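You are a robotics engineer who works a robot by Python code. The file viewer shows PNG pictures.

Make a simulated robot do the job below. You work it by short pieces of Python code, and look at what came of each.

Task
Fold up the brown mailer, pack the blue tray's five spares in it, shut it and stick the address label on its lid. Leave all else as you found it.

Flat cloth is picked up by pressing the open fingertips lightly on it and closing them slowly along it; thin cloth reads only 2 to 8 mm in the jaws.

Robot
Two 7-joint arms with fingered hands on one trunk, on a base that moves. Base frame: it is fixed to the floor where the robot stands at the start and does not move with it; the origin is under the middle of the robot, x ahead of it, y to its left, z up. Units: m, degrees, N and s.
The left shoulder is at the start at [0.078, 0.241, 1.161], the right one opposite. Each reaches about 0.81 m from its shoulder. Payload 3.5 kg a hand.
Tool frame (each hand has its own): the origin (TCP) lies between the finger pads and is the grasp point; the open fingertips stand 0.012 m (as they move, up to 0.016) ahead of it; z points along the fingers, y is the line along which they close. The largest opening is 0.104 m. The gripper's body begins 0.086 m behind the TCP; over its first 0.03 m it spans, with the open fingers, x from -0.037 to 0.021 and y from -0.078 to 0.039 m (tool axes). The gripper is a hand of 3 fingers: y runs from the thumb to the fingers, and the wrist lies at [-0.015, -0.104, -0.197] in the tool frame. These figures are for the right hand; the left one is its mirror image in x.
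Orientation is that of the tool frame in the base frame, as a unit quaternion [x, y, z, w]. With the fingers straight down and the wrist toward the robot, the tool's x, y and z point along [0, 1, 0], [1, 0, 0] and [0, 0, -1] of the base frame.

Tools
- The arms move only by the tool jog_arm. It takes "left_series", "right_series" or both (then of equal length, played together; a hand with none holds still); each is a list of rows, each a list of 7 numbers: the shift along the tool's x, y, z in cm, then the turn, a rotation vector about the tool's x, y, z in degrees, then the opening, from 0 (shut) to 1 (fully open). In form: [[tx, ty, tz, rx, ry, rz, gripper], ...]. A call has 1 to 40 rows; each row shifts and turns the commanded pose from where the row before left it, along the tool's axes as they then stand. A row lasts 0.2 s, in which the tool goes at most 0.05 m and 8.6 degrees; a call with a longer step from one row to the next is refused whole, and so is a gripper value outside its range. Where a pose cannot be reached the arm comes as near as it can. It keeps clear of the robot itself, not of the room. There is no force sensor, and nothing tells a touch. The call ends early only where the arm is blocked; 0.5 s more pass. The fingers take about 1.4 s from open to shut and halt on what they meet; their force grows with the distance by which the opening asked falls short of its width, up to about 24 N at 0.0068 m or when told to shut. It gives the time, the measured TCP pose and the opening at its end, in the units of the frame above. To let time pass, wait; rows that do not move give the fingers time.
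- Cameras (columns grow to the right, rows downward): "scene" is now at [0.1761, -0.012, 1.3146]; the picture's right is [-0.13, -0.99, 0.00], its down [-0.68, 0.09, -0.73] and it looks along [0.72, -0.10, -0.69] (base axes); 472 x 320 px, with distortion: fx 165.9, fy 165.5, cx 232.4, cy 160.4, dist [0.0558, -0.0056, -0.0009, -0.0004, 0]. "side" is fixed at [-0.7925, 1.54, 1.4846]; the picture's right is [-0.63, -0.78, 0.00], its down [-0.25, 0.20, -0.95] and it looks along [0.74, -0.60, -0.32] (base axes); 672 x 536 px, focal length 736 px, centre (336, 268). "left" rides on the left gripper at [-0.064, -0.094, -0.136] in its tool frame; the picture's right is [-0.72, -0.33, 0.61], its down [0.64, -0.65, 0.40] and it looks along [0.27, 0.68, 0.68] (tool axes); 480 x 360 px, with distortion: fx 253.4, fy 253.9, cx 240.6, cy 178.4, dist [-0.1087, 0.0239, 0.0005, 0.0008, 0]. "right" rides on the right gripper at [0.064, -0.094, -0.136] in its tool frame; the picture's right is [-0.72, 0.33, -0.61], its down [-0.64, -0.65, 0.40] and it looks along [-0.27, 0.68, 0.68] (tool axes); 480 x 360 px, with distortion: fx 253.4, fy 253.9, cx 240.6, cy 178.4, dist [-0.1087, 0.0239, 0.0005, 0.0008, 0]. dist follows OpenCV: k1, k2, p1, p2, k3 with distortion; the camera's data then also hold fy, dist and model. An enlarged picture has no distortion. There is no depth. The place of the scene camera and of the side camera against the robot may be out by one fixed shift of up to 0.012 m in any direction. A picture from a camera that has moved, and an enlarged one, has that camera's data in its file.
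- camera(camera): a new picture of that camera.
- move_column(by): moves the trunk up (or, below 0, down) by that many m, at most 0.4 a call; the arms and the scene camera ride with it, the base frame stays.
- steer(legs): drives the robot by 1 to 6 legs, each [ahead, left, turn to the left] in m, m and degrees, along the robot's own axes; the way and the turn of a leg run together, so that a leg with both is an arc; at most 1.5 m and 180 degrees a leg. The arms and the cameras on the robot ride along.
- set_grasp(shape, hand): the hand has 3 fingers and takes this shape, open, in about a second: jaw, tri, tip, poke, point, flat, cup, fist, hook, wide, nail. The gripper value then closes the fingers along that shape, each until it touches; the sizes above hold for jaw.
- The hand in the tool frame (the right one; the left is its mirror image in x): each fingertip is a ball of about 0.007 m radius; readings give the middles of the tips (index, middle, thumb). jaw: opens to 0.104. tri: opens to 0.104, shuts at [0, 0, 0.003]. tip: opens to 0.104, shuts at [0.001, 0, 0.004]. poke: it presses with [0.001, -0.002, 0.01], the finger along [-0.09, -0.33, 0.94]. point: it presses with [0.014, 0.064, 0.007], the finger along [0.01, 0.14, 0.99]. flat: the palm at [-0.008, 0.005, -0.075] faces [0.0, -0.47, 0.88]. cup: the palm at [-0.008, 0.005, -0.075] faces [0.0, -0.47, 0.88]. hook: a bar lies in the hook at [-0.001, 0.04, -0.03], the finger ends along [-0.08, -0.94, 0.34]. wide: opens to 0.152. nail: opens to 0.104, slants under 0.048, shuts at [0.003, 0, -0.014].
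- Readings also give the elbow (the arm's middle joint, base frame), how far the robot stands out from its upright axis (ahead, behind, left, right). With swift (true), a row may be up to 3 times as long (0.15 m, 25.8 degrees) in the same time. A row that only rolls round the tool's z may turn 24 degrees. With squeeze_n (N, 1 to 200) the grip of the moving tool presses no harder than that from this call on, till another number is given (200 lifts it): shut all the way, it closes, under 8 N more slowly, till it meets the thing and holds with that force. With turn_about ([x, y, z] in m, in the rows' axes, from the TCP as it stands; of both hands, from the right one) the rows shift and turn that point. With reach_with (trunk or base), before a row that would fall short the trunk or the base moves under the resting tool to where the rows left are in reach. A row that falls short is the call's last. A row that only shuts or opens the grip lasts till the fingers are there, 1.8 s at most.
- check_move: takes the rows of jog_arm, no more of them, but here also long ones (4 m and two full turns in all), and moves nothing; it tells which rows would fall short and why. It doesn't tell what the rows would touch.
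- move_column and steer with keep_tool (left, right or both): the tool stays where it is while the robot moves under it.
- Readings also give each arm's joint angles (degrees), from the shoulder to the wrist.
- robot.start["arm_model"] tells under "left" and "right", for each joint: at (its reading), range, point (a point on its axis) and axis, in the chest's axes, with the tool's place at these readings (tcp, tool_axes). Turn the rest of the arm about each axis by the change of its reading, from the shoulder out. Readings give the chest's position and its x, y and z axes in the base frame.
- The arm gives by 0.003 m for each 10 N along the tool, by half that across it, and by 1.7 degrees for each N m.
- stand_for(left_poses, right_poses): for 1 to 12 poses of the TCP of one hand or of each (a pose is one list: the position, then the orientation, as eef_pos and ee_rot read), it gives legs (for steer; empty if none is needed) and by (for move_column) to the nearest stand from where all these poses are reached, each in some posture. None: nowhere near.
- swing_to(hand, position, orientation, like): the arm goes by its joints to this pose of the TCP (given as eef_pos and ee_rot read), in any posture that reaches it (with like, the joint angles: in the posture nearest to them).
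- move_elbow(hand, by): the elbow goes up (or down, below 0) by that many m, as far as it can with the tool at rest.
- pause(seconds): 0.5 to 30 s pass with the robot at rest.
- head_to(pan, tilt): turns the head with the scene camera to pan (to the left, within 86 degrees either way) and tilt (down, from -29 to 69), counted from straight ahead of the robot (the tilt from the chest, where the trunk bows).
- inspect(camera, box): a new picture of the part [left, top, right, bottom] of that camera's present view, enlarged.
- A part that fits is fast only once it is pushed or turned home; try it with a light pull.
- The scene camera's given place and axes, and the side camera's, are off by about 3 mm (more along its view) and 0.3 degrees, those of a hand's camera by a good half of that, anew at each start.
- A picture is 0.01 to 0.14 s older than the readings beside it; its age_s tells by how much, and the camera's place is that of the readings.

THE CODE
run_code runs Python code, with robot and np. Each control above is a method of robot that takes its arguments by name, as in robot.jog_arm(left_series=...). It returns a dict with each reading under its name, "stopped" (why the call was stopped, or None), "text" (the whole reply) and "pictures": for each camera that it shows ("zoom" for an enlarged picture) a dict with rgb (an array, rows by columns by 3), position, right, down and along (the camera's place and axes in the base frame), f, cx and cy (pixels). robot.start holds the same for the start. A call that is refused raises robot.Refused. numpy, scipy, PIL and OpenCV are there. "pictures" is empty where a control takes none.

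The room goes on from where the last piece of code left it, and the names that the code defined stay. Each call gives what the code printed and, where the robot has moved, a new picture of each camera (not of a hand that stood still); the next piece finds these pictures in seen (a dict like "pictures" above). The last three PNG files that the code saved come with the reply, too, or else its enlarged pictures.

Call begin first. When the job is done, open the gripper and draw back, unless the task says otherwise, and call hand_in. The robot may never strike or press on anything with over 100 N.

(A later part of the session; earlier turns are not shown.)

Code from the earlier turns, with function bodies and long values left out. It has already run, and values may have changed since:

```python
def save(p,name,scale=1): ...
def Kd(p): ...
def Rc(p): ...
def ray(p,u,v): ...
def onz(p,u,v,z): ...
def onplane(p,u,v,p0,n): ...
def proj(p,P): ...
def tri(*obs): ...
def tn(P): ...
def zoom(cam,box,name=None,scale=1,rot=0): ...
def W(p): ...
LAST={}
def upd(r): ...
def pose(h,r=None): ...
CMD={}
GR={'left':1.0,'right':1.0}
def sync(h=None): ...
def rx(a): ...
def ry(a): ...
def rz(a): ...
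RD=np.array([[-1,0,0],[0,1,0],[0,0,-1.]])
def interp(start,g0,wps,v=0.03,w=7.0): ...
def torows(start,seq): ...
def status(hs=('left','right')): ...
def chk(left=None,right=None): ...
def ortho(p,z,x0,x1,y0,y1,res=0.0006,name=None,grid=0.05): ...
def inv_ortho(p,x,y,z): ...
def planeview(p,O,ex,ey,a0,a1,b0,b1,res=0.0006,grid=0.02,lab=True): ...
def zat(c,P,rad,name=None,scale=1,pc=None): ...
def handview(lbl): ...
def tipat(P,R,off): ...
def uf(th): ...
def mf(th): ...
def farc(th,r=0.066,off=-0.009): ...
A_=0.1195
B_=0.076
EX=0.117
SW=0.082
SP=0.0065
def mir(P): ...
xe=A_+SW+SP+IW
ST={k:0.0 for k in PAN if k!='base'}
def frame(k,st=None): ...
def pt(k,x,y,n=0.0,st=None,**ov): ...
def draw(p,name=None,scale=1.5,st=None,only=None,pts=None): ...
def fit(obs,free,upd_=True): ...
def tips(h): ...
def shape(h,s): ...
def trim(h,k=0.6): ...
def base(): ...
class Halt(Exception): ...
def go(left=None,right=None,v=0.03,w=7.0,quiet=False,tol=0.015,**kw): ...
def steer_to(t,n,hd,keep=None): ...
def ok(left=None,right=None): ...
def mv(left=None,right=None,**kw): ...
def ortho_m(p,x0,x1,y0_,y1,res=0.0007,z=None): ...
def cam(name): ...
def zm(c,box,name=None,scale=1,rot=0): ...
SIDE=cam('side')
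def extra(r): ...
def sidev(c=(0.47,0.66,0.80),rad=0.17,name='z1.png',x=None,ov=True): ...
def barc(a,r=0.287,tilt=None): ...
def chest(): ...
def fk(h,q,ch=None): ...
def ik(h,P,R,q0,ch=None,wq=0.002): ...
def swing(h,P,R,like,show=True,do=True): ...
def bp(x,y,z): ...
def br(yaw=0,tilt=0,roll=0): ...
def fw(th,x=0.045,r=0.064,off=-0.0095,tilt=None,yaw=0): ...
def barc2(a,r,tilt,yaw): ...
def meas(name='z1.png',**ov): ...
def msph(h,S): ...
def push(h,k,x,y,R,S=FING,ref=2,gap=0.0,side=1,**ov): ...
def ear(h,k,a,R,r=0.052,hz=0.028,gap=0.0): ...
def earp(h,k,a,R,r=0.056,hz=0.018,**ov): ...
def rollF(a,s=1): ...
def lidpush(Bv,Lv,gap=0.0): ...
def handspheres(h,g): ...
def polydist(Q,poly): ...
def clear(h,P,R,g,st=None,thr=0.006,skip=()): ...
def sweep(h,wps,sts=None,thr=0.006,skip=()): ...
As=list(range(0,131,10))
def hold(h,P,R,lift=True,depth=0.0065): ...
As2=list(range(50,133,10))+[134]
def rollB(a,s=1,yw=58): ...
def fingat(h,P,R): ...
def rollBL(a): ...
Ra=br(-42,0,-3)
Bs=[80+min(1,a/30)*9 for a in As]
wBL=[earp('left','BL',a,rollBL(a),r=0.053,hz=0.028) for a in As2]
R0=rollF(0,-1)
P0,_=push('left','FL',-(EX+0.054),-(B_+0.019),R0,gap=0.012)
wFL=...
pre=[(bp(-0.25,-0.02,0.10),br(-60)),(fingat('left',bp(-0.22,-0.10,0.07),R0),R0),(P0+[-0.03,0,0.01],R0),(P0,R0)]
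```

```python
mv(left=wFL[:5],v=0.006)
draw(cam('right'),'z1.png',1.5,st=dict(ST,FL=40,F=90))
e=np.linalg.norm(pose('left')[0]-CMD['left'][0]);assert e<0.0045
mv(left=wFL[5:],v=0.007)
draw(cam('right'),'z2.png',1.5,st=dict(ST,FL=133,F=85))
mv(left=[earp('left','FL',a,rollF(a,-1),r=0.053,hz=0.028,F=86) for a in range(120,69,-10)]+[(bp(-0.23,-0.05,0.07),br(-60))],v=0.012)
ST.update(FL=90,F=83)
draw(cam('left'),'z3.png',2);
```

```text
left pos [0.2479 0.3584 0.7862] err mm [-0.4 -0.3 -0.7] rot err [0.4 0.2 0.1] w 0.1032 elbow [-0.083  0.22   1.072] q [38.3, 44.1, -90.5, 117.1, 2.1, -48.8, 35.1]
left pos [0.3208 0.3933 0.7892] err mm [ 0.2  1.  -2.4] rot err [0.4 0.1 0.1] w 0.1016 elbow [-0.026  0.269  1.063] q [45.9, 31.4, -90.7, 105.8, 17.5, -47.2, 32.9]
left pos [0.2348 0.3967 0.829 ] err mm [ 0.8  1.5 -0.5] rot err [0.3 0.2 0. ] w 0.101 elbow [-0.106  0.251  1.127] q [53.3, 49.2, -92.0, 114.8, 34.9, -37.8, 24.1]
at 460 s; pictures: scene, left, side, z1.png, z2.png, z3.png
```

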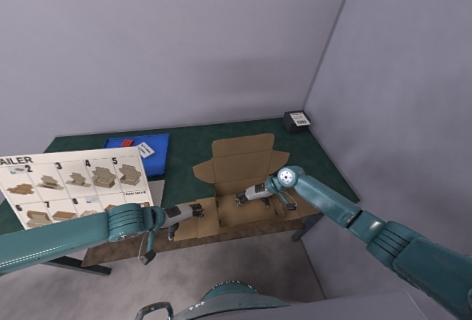

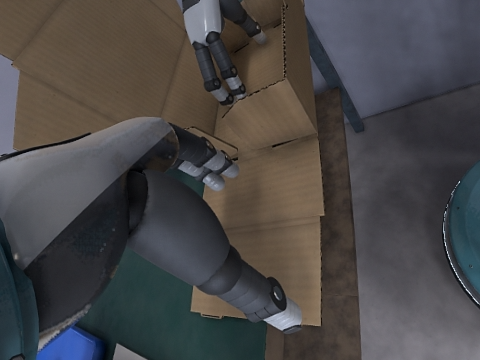

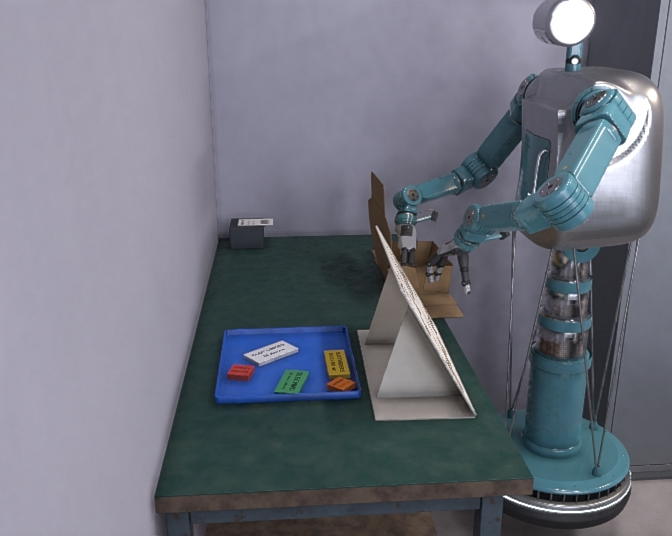

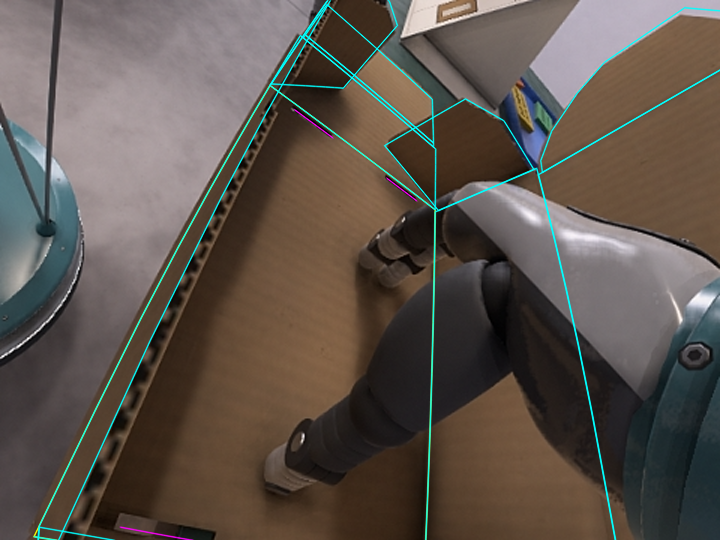

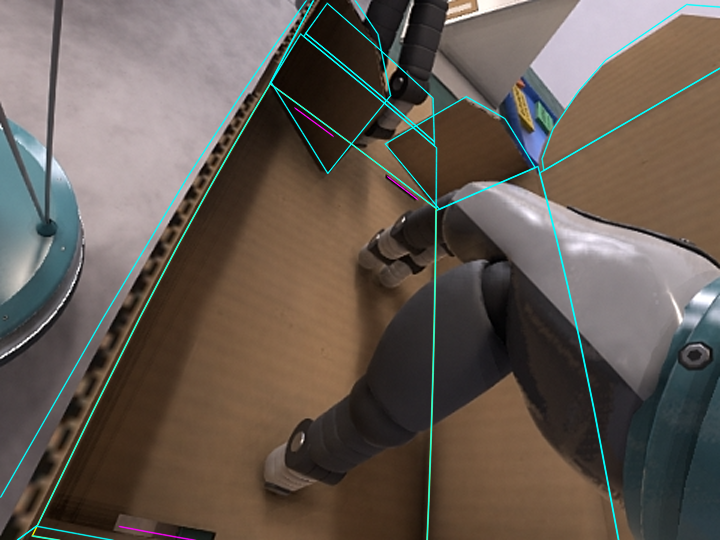

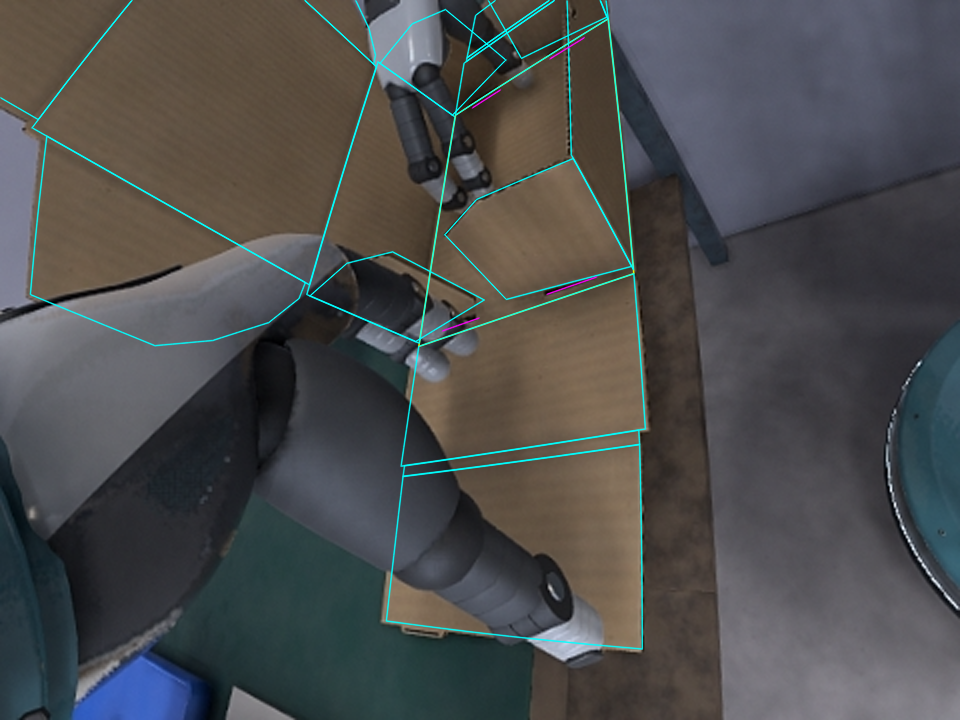

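```python
p,R=CMD['right']
RH=br(35,-1);PH=bp(0.058,0.012,0)
wr=[(p+[0,0,0.02],R,None,0.007),(bp(0.03,0.004,0.04),br(60),0.6),(PH+[0,0,0.03],RH,0.6)]
sweep('right',wr,thr=0.012);print(clear('right',PH+[0,0,0.015],RH,0.6,thr=0.015))
THS=[(0,-0.0315,0.002,0.008),(0,-0.0385,-0.02,0.009)]
def sideA(h,phi,a2=0,a3=0,r=0.02,y=-0.048,gap=0.0):
    s=1 if h=='right' else -1;k='R' if s>0 else 'L';u=min(1,phi/90)
    R=br(s*(YA0+(80-YA0)*u),50-35*u)
    return push(h,k+'3',s*(xe-r),y,R,S=THS,ref=1,gap=gap,**{k+'1':phi,k+'2':a2,k+'3':a3})
YA0=55
ph=list(range(0,91,10));wA=[sideA('left',f)+(0.5,) for f in ph]
sweep('left',wA,[dict(L1=f) for f in ph],thr=0.012)
P0,R0=sideA('left',0,gap=0.014)
back=R0[:,2].copy();back[2]=0;back/=np.linalg.norm(back)
pre=[(P0-back*0.055+[0,0,0.09],R0,0.5),(P0-back*0.055,R0),(P0,R0)]
sweep('left',pre,thr=0.012);ok(left=pre+wA)
```

```text
sweep right {'base': (2.5, 'md0', 0), 'table': (6.0, 'md0', 0)}
{'base': (np.float64(-0.3), 'md0'), 'B': (np.float64(10.9), 'md2'), 'table': (np.float64(3.2), 'md0')}
{'L1': 0} {'L3': (-4.6, 'th1')}
{'L1': 10} {'L3': (-2.1, 'th1')}
{'L1': 20} {'L3': (-0.0, 'th1')}
{'L1': 30} {'L3': (0.1, 'th1')}
{'L1': 40} {'L3': (0.3, 'th1')}
{'L1': 50} {'L3': (-0.2, 'th0')}
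{'L1': 60} {'L3': (-0.2, 'th0')}
{'L1': 70} {'L3': (-0.2, 'th0')}
{'L1': 80} {'L3': (-0.2, 'th0')}
{'L1': 90} {'L3': (-0.2, 'th0')}
sweep left {'L3': (4.6, 'ix0', 21), 'table': (9.0, 'ix0', 27)}
at 462 s; pictures: scene, side
```

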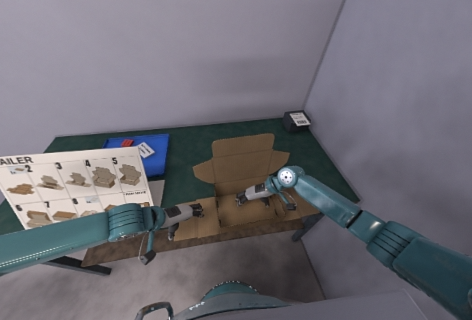

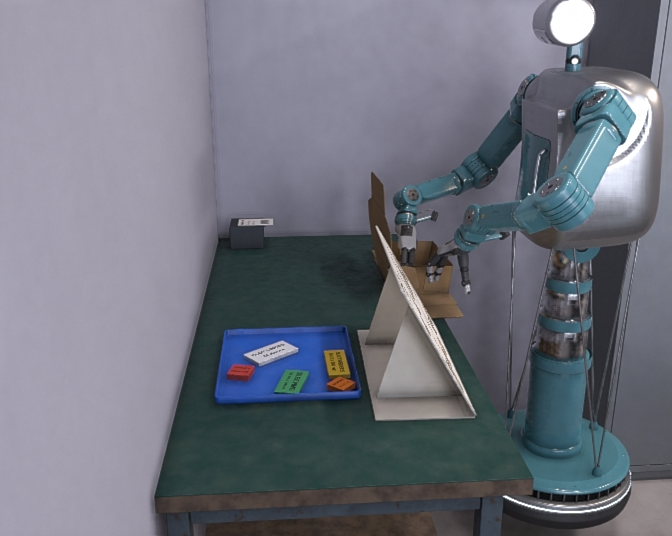

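```python
RH=br(42,-1);PH=bp(0.058,0.007,0)
mv(right=[(p+[0,0,0.02],R,None,0.007),(bp(0.03,0.004,0.04),br(60),0.6)],quiet=True)
hold('right',PH,RH,lift=False)
P0,R0=sideA('left',0,gap=0.011)
pre=[(P0-back*0.055+[0,0,0.09],R0,0.5),(P0-back*0.055,R0),(P0,R0,None,0.012)]
mv(left=pre,v=0.02);trim('left')
draw(cam('left'),'z1.png',1.5,pts=tips('left'))
mv(left=wA[:6],v=0.012)
draw(cam('right'),'z2.png',2,st=dict(ST,L1=50),pts=tips('left'));
```

```text
tips z [0.7699 0.7707 0.7698] err [-1.1  1.3  5.9]
left pos [0.2108 0.4078 0.7542] err mm [-1.   0.9 -2.4] rot err [ 0.2  0.3 -0.2] w 0.0518 elbow [-0.044  0.115  1.011] q [6.1, 33.8, -46.9, 66.9, -2.7, 45.7, 25.1]
left pos [0.2659 0.4074 0.8858] err mm [-0.3 -0.6 -0.3] rot err [ 0.2  0.1 -0. ] w 0.052 elbow [-0.127  0.219  1.132] q [47.4, 56.1, -88.9, 112.1, -8.7, 1.7, 56.8]
at 476 s; pictures: scene, right, left, side, z1.png, z2.png
```

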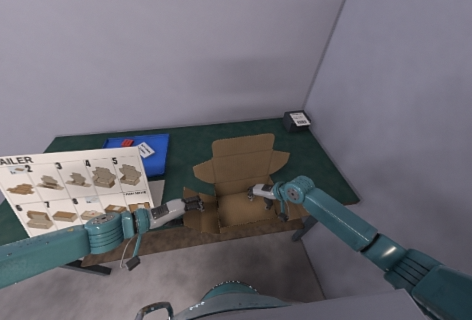

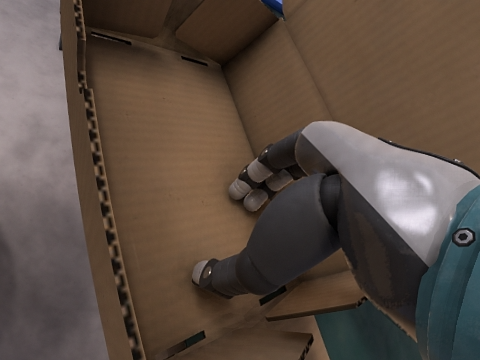

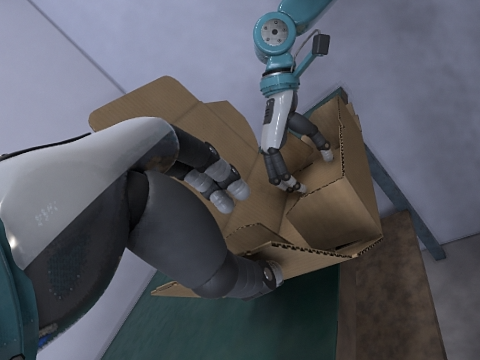

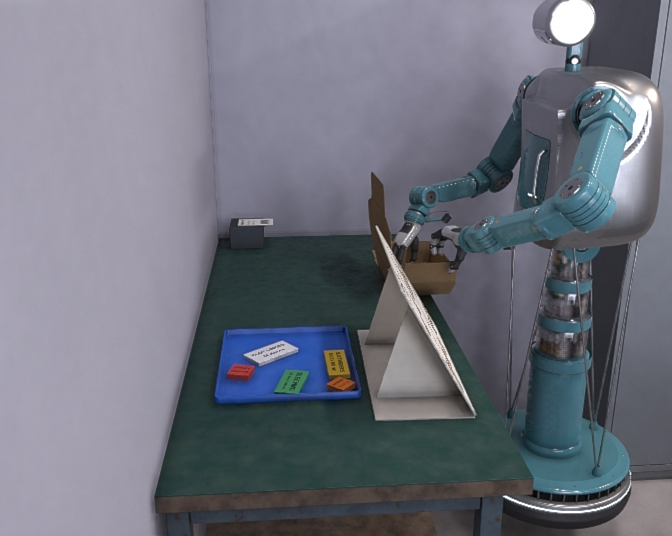

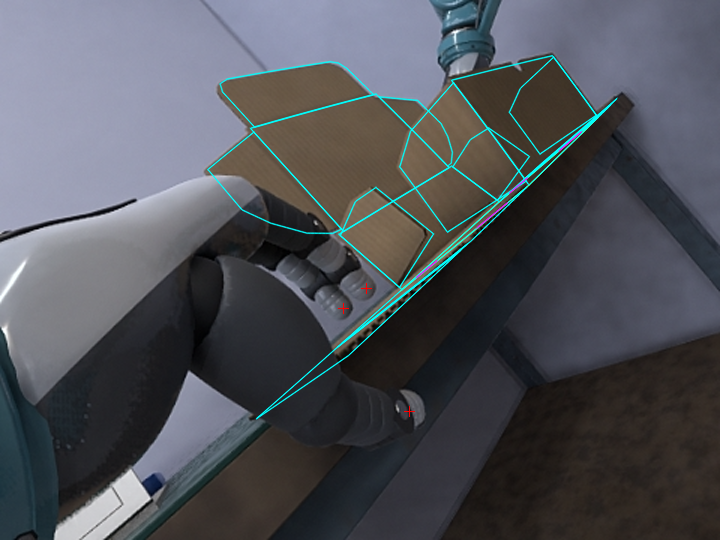

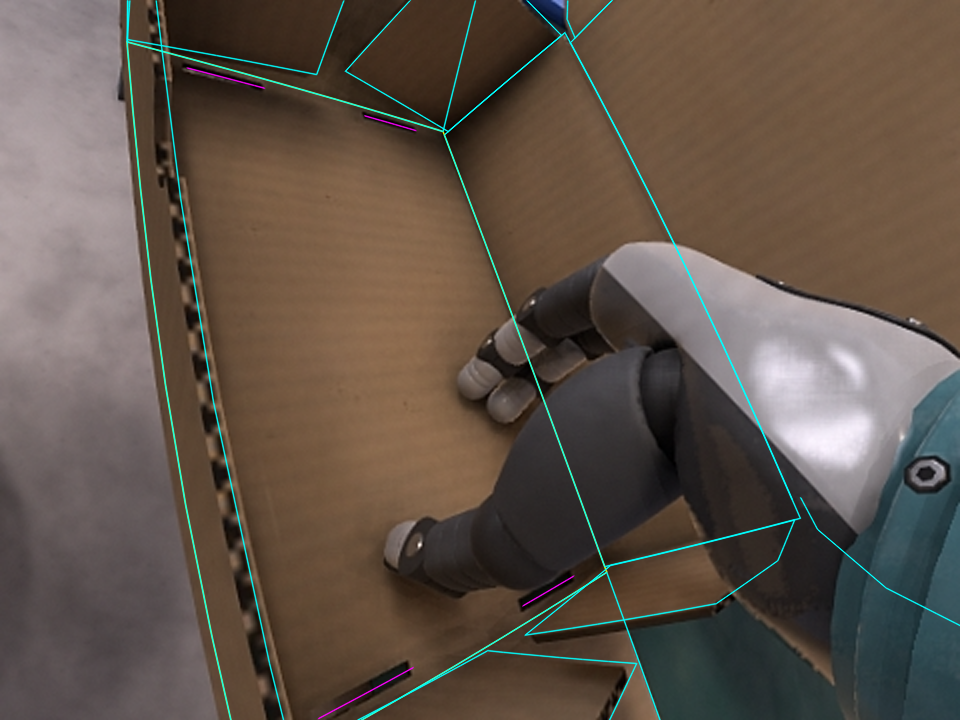

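```python
def top(name='z1.png',**ov):
    z=zat('scene',bp(0,0,0.07),0.17);draw(z,name,2.2,st=dict(ST,**ov));return z
mv(left=[sideA('left',f,r=0.023) for f in (60,70,80,90)],v=0.012)
top('z1.png',L1=80,L2=12,L3=10)
mv(left=[sideA('left',90,a,a,r=0.023) for a in (6,12,18)],v=0.01)
top('z2.png',L1=90,L2=18,L3=18);draw(cam('left'),'z3.png',2,st=dict(ST,L1=90,L2=18,L3=18));
```

```text
left pos [0.3655 0.4082 0.9183] err mm [ 1.5 -0.   2.2] rot err [ 0.3 -0.2  0.2] w 0.052 elbow [-0.019  0.363  1.237] q [90.4, 29.1, -124.5, 112.3, 13.9, -12.4, 63.8]
left pos [0.4005 0.4108 0.9104] err mm [-0.2  0.9 -0.3] rot err [ 0.2 -0.1  0.1] w 0.0528 elbow [0.018 0.376 1.23 ] q [89.6, 21.7, -124.0, 108.1, 10.9, -14.4, 70.3]
at 482 s; pictures: scene, left, side, z1.png, z2.png, z3.png
```

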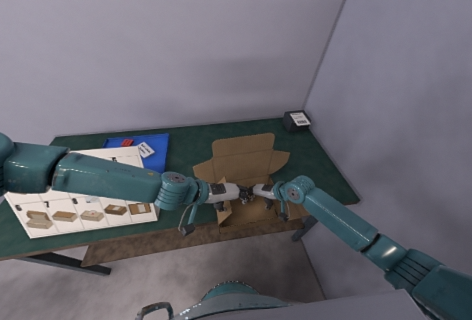

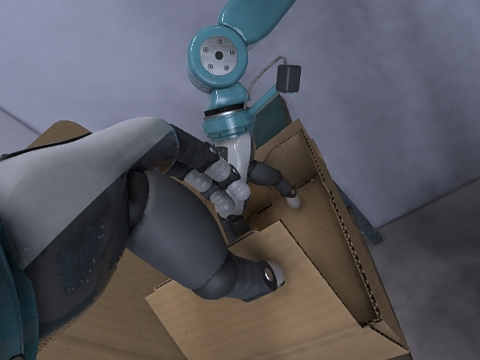

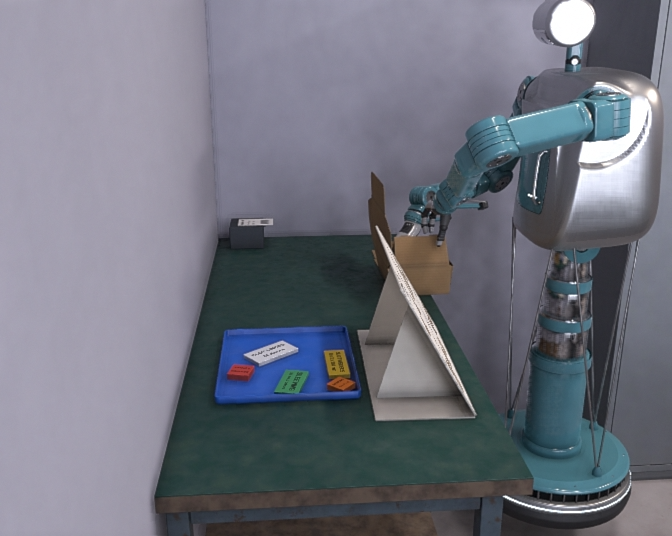

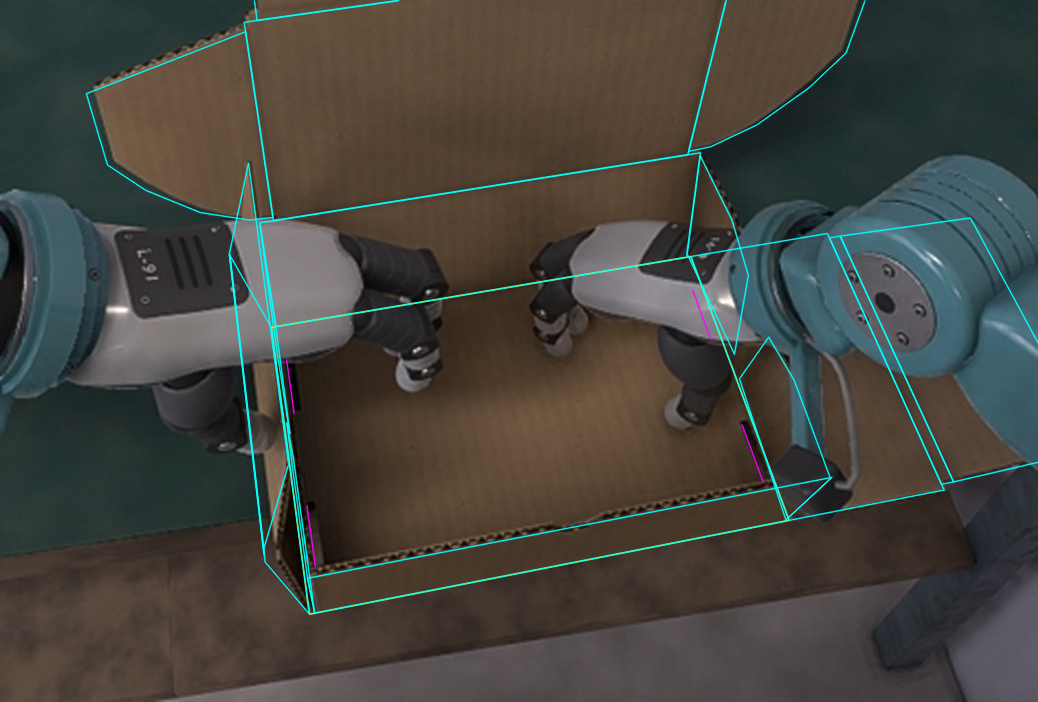

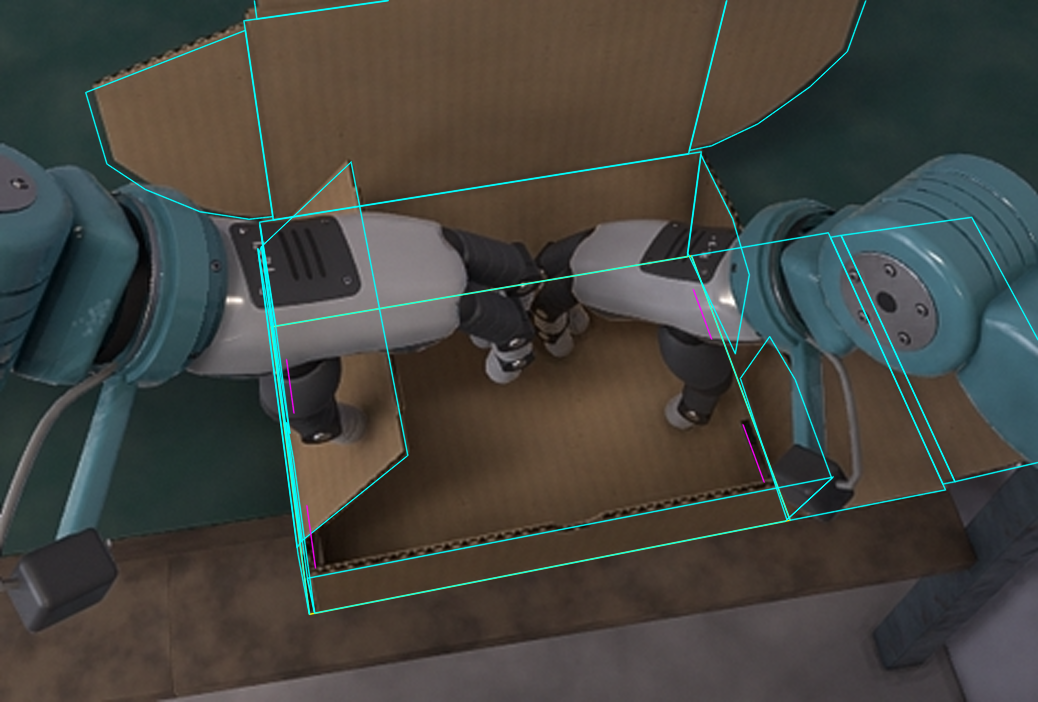

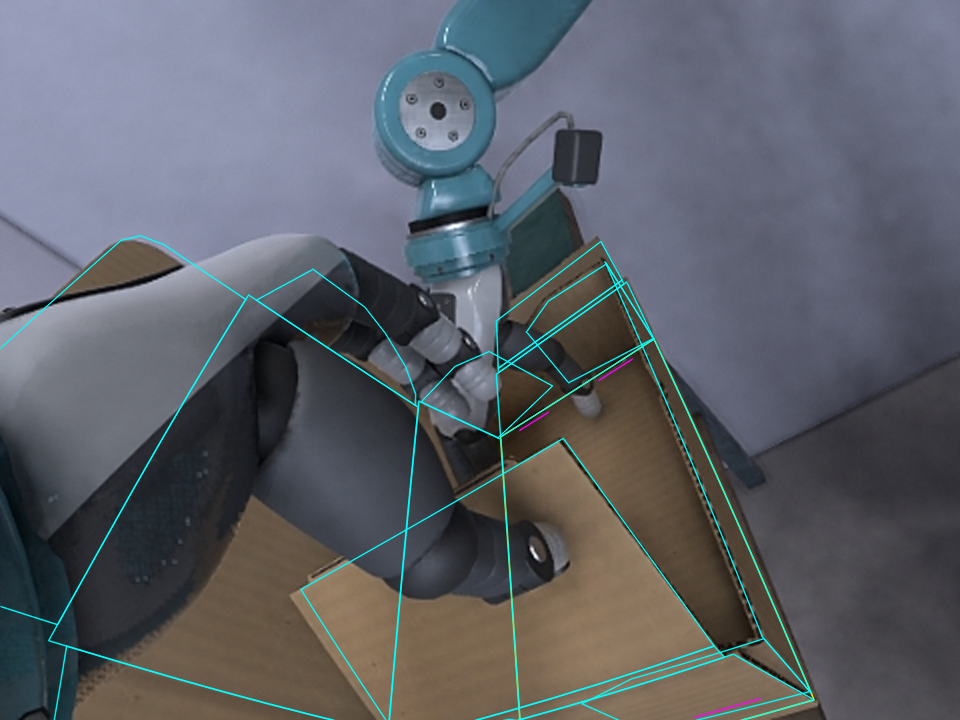

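```python
def dtip(g): return 0.0115+0.1065*g if g>0.05 else 0.012+0.1*g
def gof(d): return float(np.clip((d-0.0115)/0.1065,0,1))
def innerpt(s,beta,r,y,off=0.0095):
    k='R' if s>0 else 'L'
    return pt(k+'3',s*(A_+SW+SP+r),y,-off,**{k+'1':90,k+'2':beta/2,k+'3':beta/2})
def twopt(h,Pt,Pf,yawbox=None):
    """pose with thumb tip at Pt and the fingertips at Pf"""
    d=Pf-Pt;L=np.linalg.norm(d);g=gof(L)
    yw=np.degrees(np.arctan2(-d[0],d[1]));tl=np.degrees(np.arcsin(d[2]/L));R=rz(yw)@rx(tl)@RD
    mid=(Pt+Pf)/2
    return (mid-R@np.array([0.0012 if h=='left' else -0.0012,0,0.003]),R,g)
mv(left=[sideA('left',90,a,a,r=0.025,y=-0.048+(a-18)*0.0008) for a in (24,30,35,40)],v=0.008)
ST.update(L1=90,L2=40,L3=40)
w1=[twopt('left',innerpt(-1,80,0.040,-0.022),innerpt(-1,80,0.066,-0.017,0.0085))]
sweep('left',w1,[{}],thr=0.01)
mv(left=w1,v=0.005,w=3)
top('z1.png');draw(cam('left'),'z2.png',2);print(LAST['left_fingertips'])
```

```text
left pos [0.4296 0.4278 0.8787] err mm [ 1.2 -0.9  1.4] rot err [0.  0.  0.3] w 0.0516 elbow [0.05  0.377 1.202] q [84.6, 15.1, -123.1, 96.5, 11.2, -10.8, 69.6]
{} {'L3': (-1.3, 'ix0')}
left pos [0.3988 0.4316 0.87  ] err mm [ 1.1 -0.2  0.5] rot err [0.3 0.  0.2] w 0.0161 elbow [0.061 0.386 1.237] q [91.9, 12.7, -131.3, 97.7, 17.7, -11.0, 71.2]
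[[-0.0065, 0.0099, 0.0005], [0.0111, 0.012, 0.0016], [-0.0004, 0.0023, -0.0033]]
at 486 s; pictures: scene, left, side, z1.png, z2.png
```

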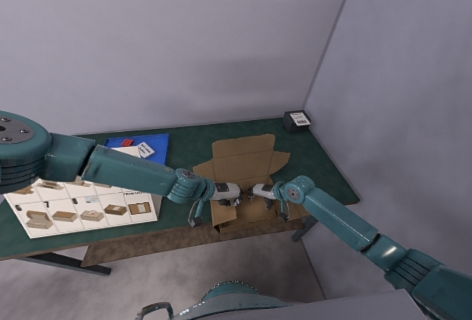

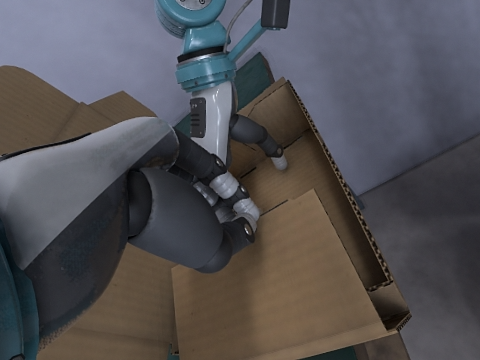

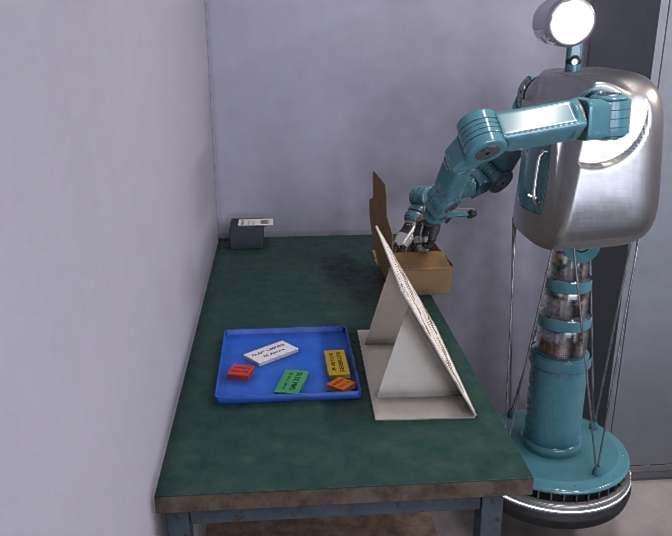

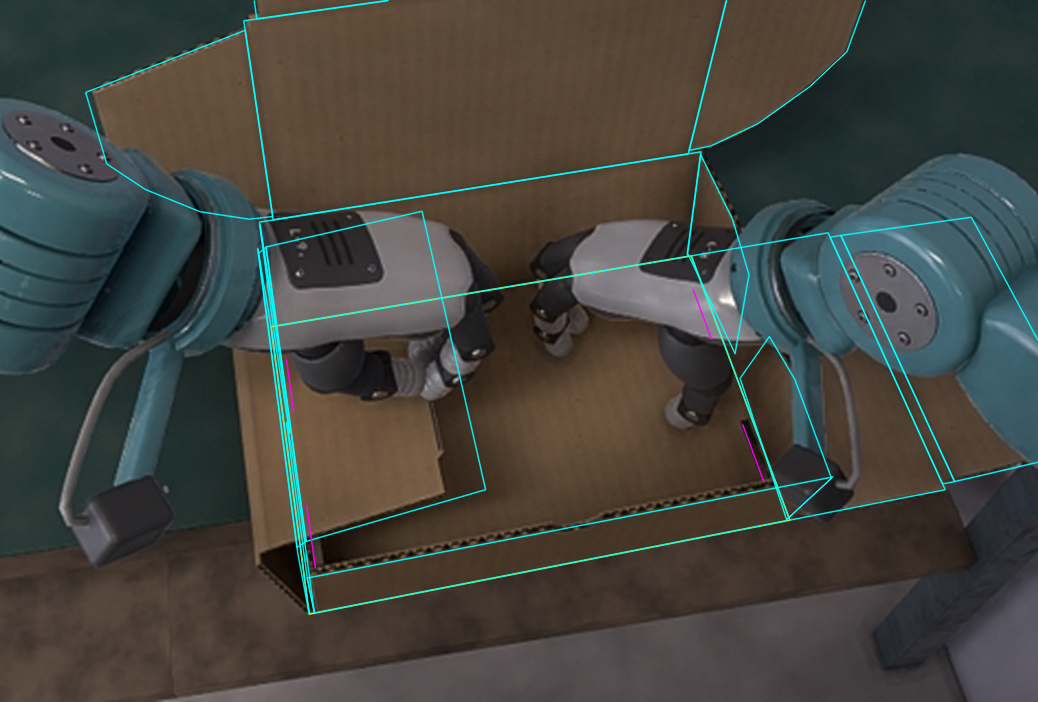

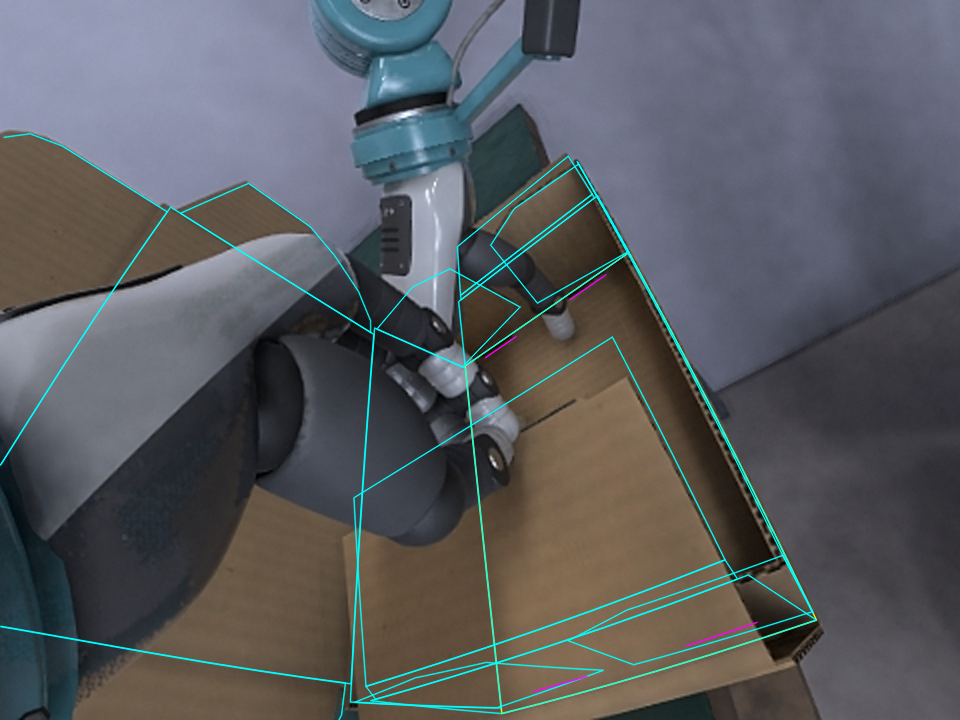

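```python
p,R=CMD['left']
mv(left=[(p+[-0.005,0,0.04],R),(p+[-0.02,0,0.09],R)],v=0.006);trim('left')
mv(left=[(bp(-0.23,-0.05,0.22),br(-65,25),1.0)],v=0.015);trim('left')
ST.update(L1=58,L2=10,L3=10)
z=top('z1.png');L_=cam('left');draw(L_,'z2.png',2);draw(cam('right'),'z3.png',2);
```

```text
left pos [0.3781 0.433  0.9592] err mm [ 0.4  1.2 -0.3] rot err [0.2 0.2 0.2] w 0.0132 elbow [0.042 0.38  1.328] q [109.6, 16.0, -134.2, 110.2, 26.2, -9.2, 73.1]
left pos [0.234  0.3947 0.9798] err mm [-0.  -0.5  0.3] rot err [ 0.1  0.2 -0.1] w 0.0954 elbow [-0.157  0.227  1.239] q [86.9, 66.8, -119.0, 132.6, 0.6, -10.4, 65.3]
at 493 s; pictures: scene, left, side, z1.png, z2.png, z3.png
```

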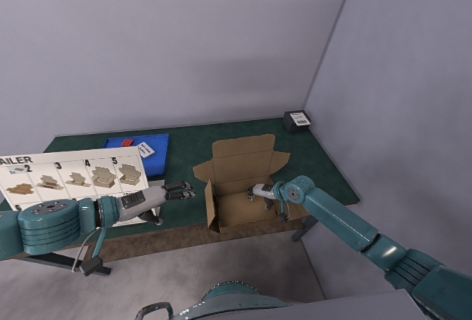

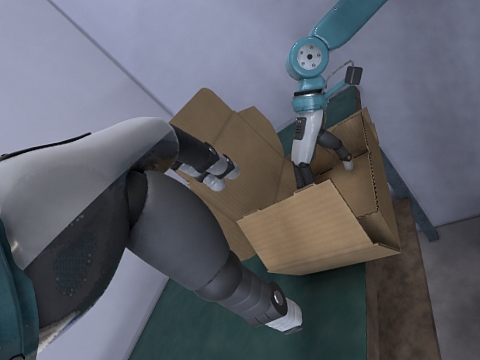

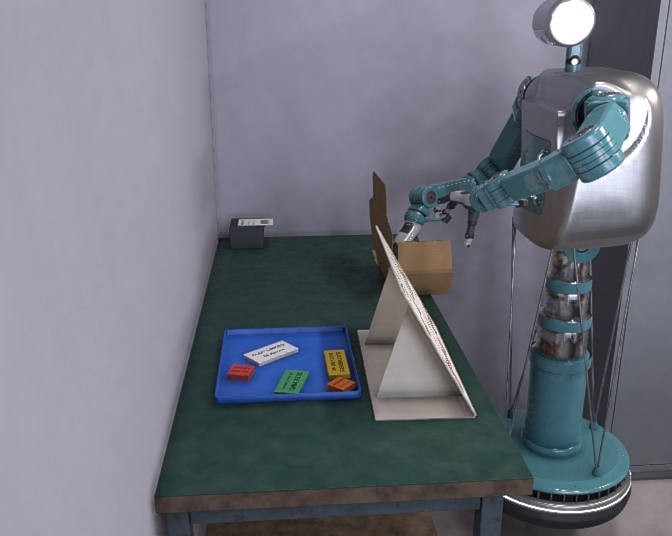

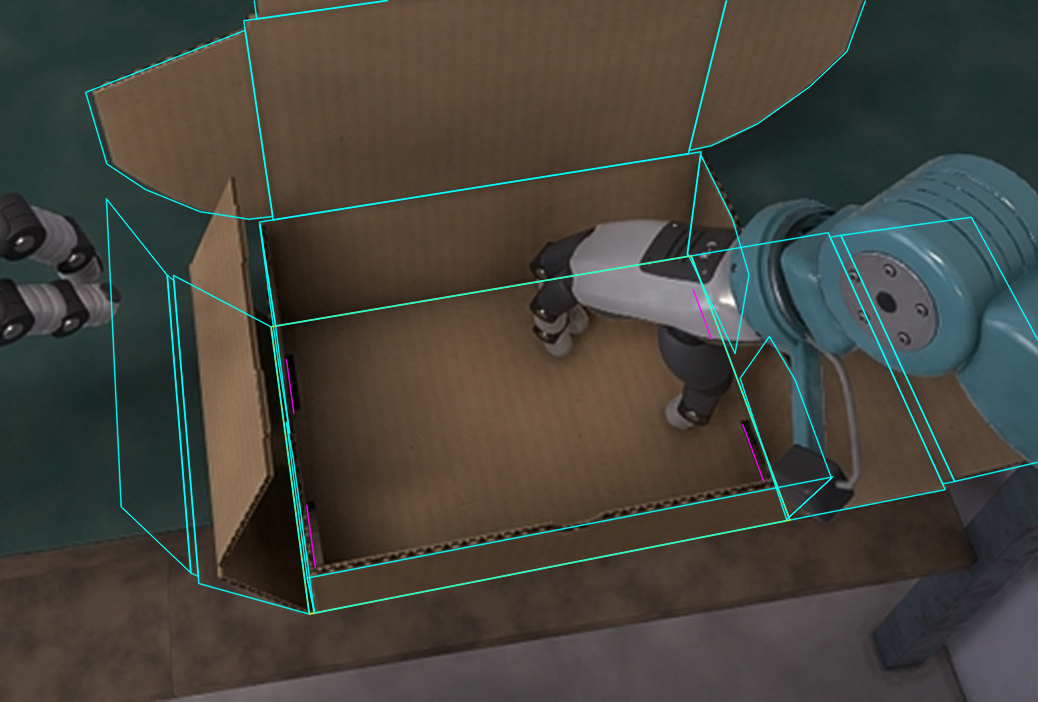

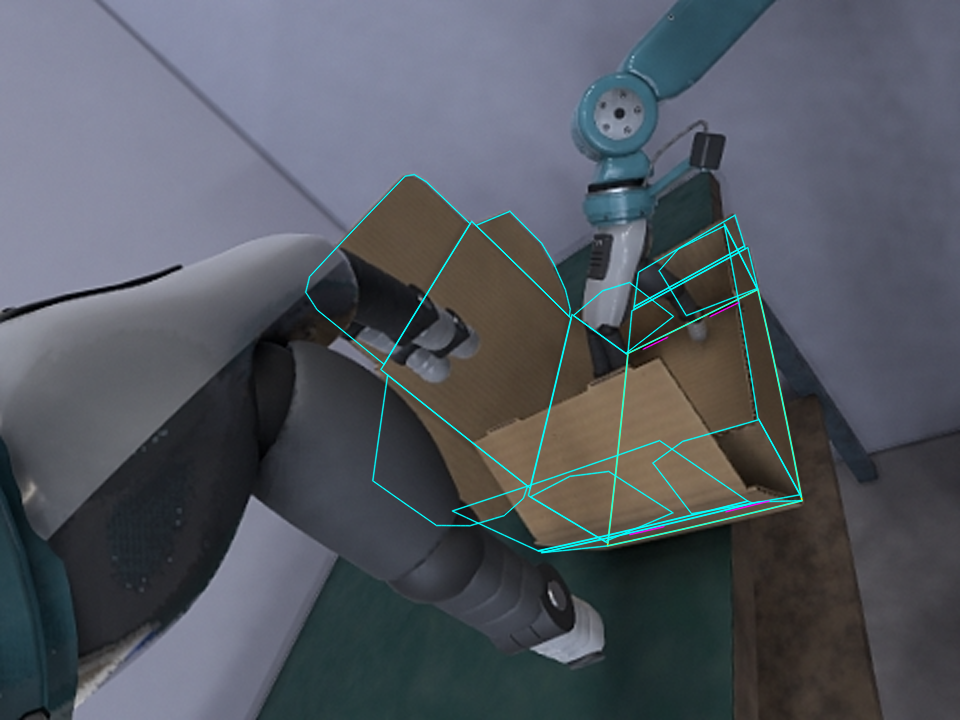

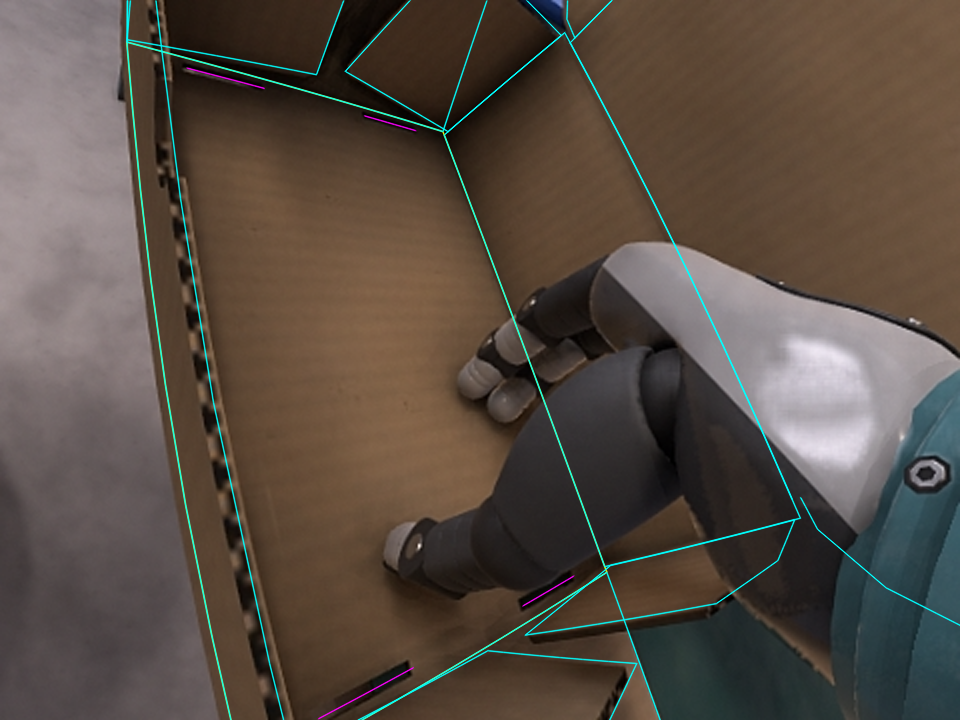

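```python
ST.update(L1=65,L2=23,L3=23)
def roll(h,phi,beta,zt,xt=None,yw=82,r=0.058,y=-0.004,gap=0.0):
    s=1 if h=='right' else -1;k='R' if s>0 else 'L'
    Pf=pt(k+'3',s*(A_+SW+SP+r),y,-0.009-gap,**{k+'1':phi,k+'2':beta/2,k+'3':beta/2})
    Q=rz(-ST['yaw'])@(Pf-bp(0,0,0));xt=0.1295 if xt is None else xt
    dx=abs(s*xt-Q[0]);Pt=bp(s*xt,Q[1]-dx/np.tan(np.radians(yw)),zt)
    return twopt(h,Pt,Pf)
SEQ=[(65,46,0.068,0.232,70,0.008),(65,46,0.068,0.228,70,0),(78,46,0.07,0.19,72,0),(90,48,0.075,0.15,75,0),(90,60,0.068,0.132,78,0),(90,75,0.064,0.13,80,0),(90,90,0.06,0.13,82,0),(90,105,0.056,0.13,84,0),(90,120,0.051,0.13,85,0),(90,135,0.045,0.13,86,0),(90,150,0.038,0.13,87,0),(90,165,0.032,0.13,88,0),(90,180,0.029,0.13,88,0)]
def rollseq(h,seq): return [roll(h,f,b,zt,xt,yw,gap=g) for f,b,zt,xt,yw,g in seq]
wB=rollseq('left',SEQ)
sweep('left',wB,[dict(L1=q[0],L2=q[1]/2,L3=q[1]/2,B=78 if q[1]<80 else 88) for q in SEQ],thr=0.008)
print([round(w_[2],2) for w_ in wB])
sweep('left',wB[:1],thr=0.015);ok(left=wB)
```

```text
{'L1': 65, 'L2': 23, 'L3': 23, 'B': 78} {'L3': (6.2, 'ix0')}
{'L1': 65, 'L2': 23, 'L3': 23, 'B': 78} {'L3': (-1.8, 'ix0')}
{'L1': 78, 'L2': 23, 'L3': 23, 'B': 78} {'L3': (-1.6, 'ix0')}
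{'L1': 90, 'L2': 24, 'L3': 24, 'B': 78} {'L3': (-1.2, 'ix0')}
{'L1': 90, 'L2': 30, 'L3': 30, 'B': 78} {'FL': (5.7, 'th0'), 'L1': (3.2, 'th0'), 'L3': (-1.1, 'ix0')}
{'L1': 90, 'L2': 38, 'L3': 38, 'B': 78} {'FL': (3.6, 'th0'), 'L1': (1.1, 'th0'), 'L3': (-0.9, 'ix0')}
{'L1': 90, 'L2': 45, 'L3': 45, 'B': 88} {'FL': (3.4, 'th0'), 'L1': (0.9, 'th0'), 'L3': (-0.7, 'ix0')}
{'L1': 90, 'L2': 52, 'L3': 52, 'B': 88} {'FL': (3.2, 'th0'), 'L1': (0.7, 'th0'), 'L3': (-0.9, 'md0')}
{'L1': 90, 'L2': 60, 'L3': 60, 'B': 88} {'FL': (2.8, 'th0'), 'L1': (0.3, 'th0'), 'L3': (-0.9, 'md0')}
{'L1': 90, 'L2': 68, 'L3': 68, 'B': 88} {'FL': (2.4, 'th0'), 'L1': (-0.1, 'th0'), 'L3': (-1.1, 'ix0')}
{'L1': 90, 'L2': 75, 'L3': 75, 'B': 88} {'FL': (2.0, 'th0'), 'BL': (8.0, 'th0'), 'L1': (-0.5, 'th0'), 'L3': (-1.5, 'ix0')}
{'L1': 90, 'L2': 82, 'L3': 82, 'B': 88} {'FL': (2.8, 'th0'), 'BL': (7.4, 'th0'), 'L1': (0.3, 'th0'), 'L3': (-1.4, 'ix0')}
{'L1': 90, 'L2': 90, 'L3': 90, 'B': 88} {'FL': (3.0, 'ix0'), 'BL': (3.1, 'md0'), 'L1': (1.2, 'th0'), 'L3': (-1.0, 'ix0')}
[0.98, 0.99, 0.93, 0.78, 0.7, 0.69, 0.67, 0.63, 0.57, 0.5, 0.4, 0.27, 0.14]
sweep left {'L3': (6.2, 'ix0', 12)}
at 495 s; pictures: scene, side
```

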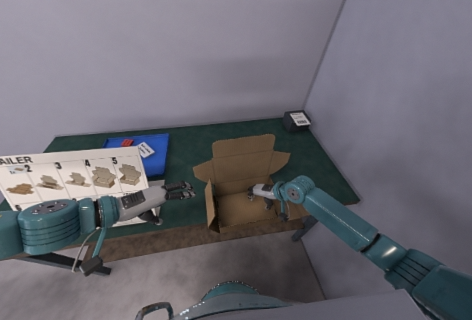

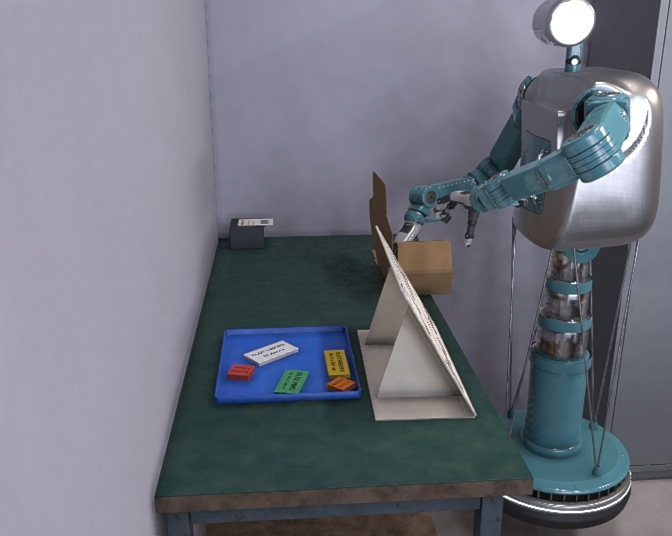

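```python
mv(left=wB[:1],v=0.012);trim('left')
mv(left=wB[1:7],v=0.008,w=4)
ST.update(L1=90,L2=45,L3=45)
top('z1.png');draw(cam('left'),'z2.png',2);print(LAST['left_fingertips'])
```

```text
left pos [0.271  0.4263 0.8668] err mm [ 0.5  0.3 -0.5] rot err [-0.2 -0.3  0.1] w 0.0971 elbow [-0.101  0.191  1.078] q [28.7, 49.2, -67.7, 98.2, -15.5, 19.7, 54.7]
HALT None []
left pos [0.3611 0.442  0.8589] err mm [-6.4  1.3 17.9] rot err [-0.8  0.9  0.4] w 0.0576 elbow [-0.033  0.324  1.134] q [65.3, 32.5, -105.3, 91.4, -24.2, 8.7, 81.7]
Traceback (most recent call last):
  File "code88", line 3, in <module>
    mv(left=wB[1:7],v=0.008,w=4)
    ~~^^^^^^^^^^^^^^^^^^^^^^^^^^
  File "code35", line 43, in mv
    return go(left,right,**kw)
  File "code35", line 19, in go
    raise Halt()
Halt
at 504 s; pictures: scene, left, side
```

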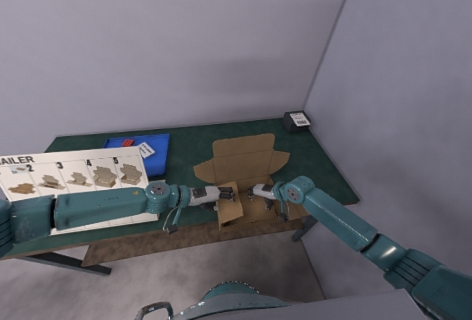

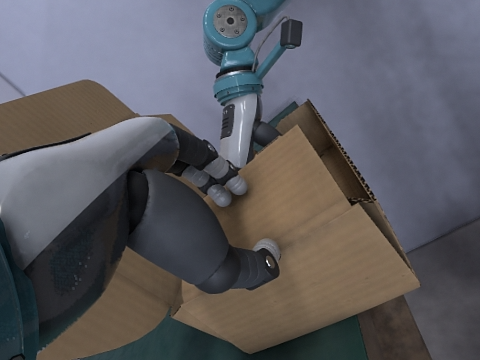

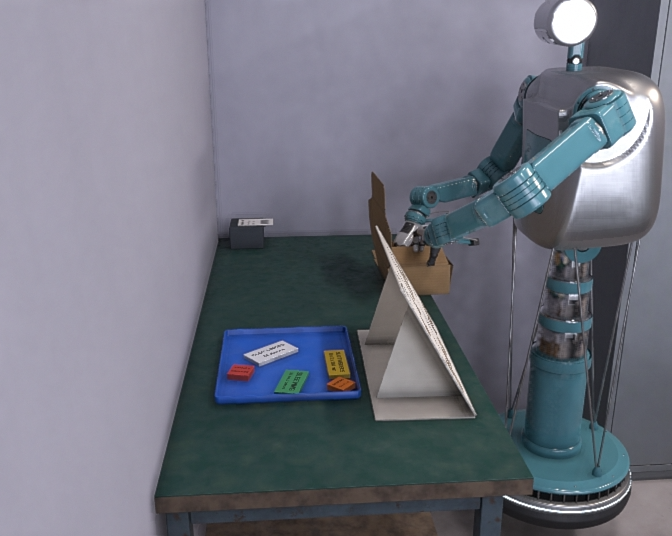

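```python
def tobox(P): return rz(-ST['yaw'])@(np.array(P)-bp(0,0,0))
print(LAST['left_fingertips'],[tobox(t) for t in tips('left')],GR['left'])
for w_ in wB[1:7]: print(tobox(w_[0]+w_[1]@[0,-dtip(w_[2])/2,0.002]),round(w_[2],2))
CMD['left']=(wB[6][0],wB[6][1])
L0=cam('left')
go(left=[(wB[6][0]+[-0.004,0,0.017],wB[6][1])],v=0.005)
print(LAST['left_fingertips'],[tobox(t) for t in tips('left')])
ST.update(L1=90,L2=36,L3=36)
top('z1.png');draw(cam('left'),'z2.png',2,pts=tips('left'));zat('side',bp(-0.12,-0.02,0.07),0.07,'z3.png',1.4,pc=SIDE);
```

```text
[[-0.0063, 0.0382, 0.0043], [0.0111, 0.0399, 0.0028], [-0.0057, -0.0221, -0.0014]] [array([-0.0642, -0.0098,  0.1123]), array([-0.0659,  0.0076,  0.1142]), array([-0.1204, -0.0177,  0.091 ])] 0.6698362771548272
[-0.2282 -0.0366  0.0688] 0.99
[-0.1902 -0.0312  0.0708] 0.93
[-0.1503 -0.0241  0.0758] 0.78
[-0.1324 -0.0184  0.0687] 0.7
[-0.1304 -0.0173  0.0648] 0.69
[-0.1303 -0.0155  0.0609] 0.67
left pos [0.3656 0.4402 0.8655] err mm [ 2.2 -0.6  7.5] rot err [-0.4  0.3  0.1] w 0.0602 elbow [-0.037  0.319  1.135] q [65.6, 33.2, -104.9, 93.1, -24.0, 8.1, 81.4]
[[-0.0061, 0.0423, 0.0036], [0.0104, 0.0426, 0.0041], [-0.0036, -0.0286, 0.003]] [array([-0.0566, -0.0114,  0.1218]), array([-0.0584,  0.005 ,  0.1214]), array([-0.1199, -0.0181,  0.0905])]
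at 505 s; pictures: scene, left, side, z1.png, z2.png, z3.png
```

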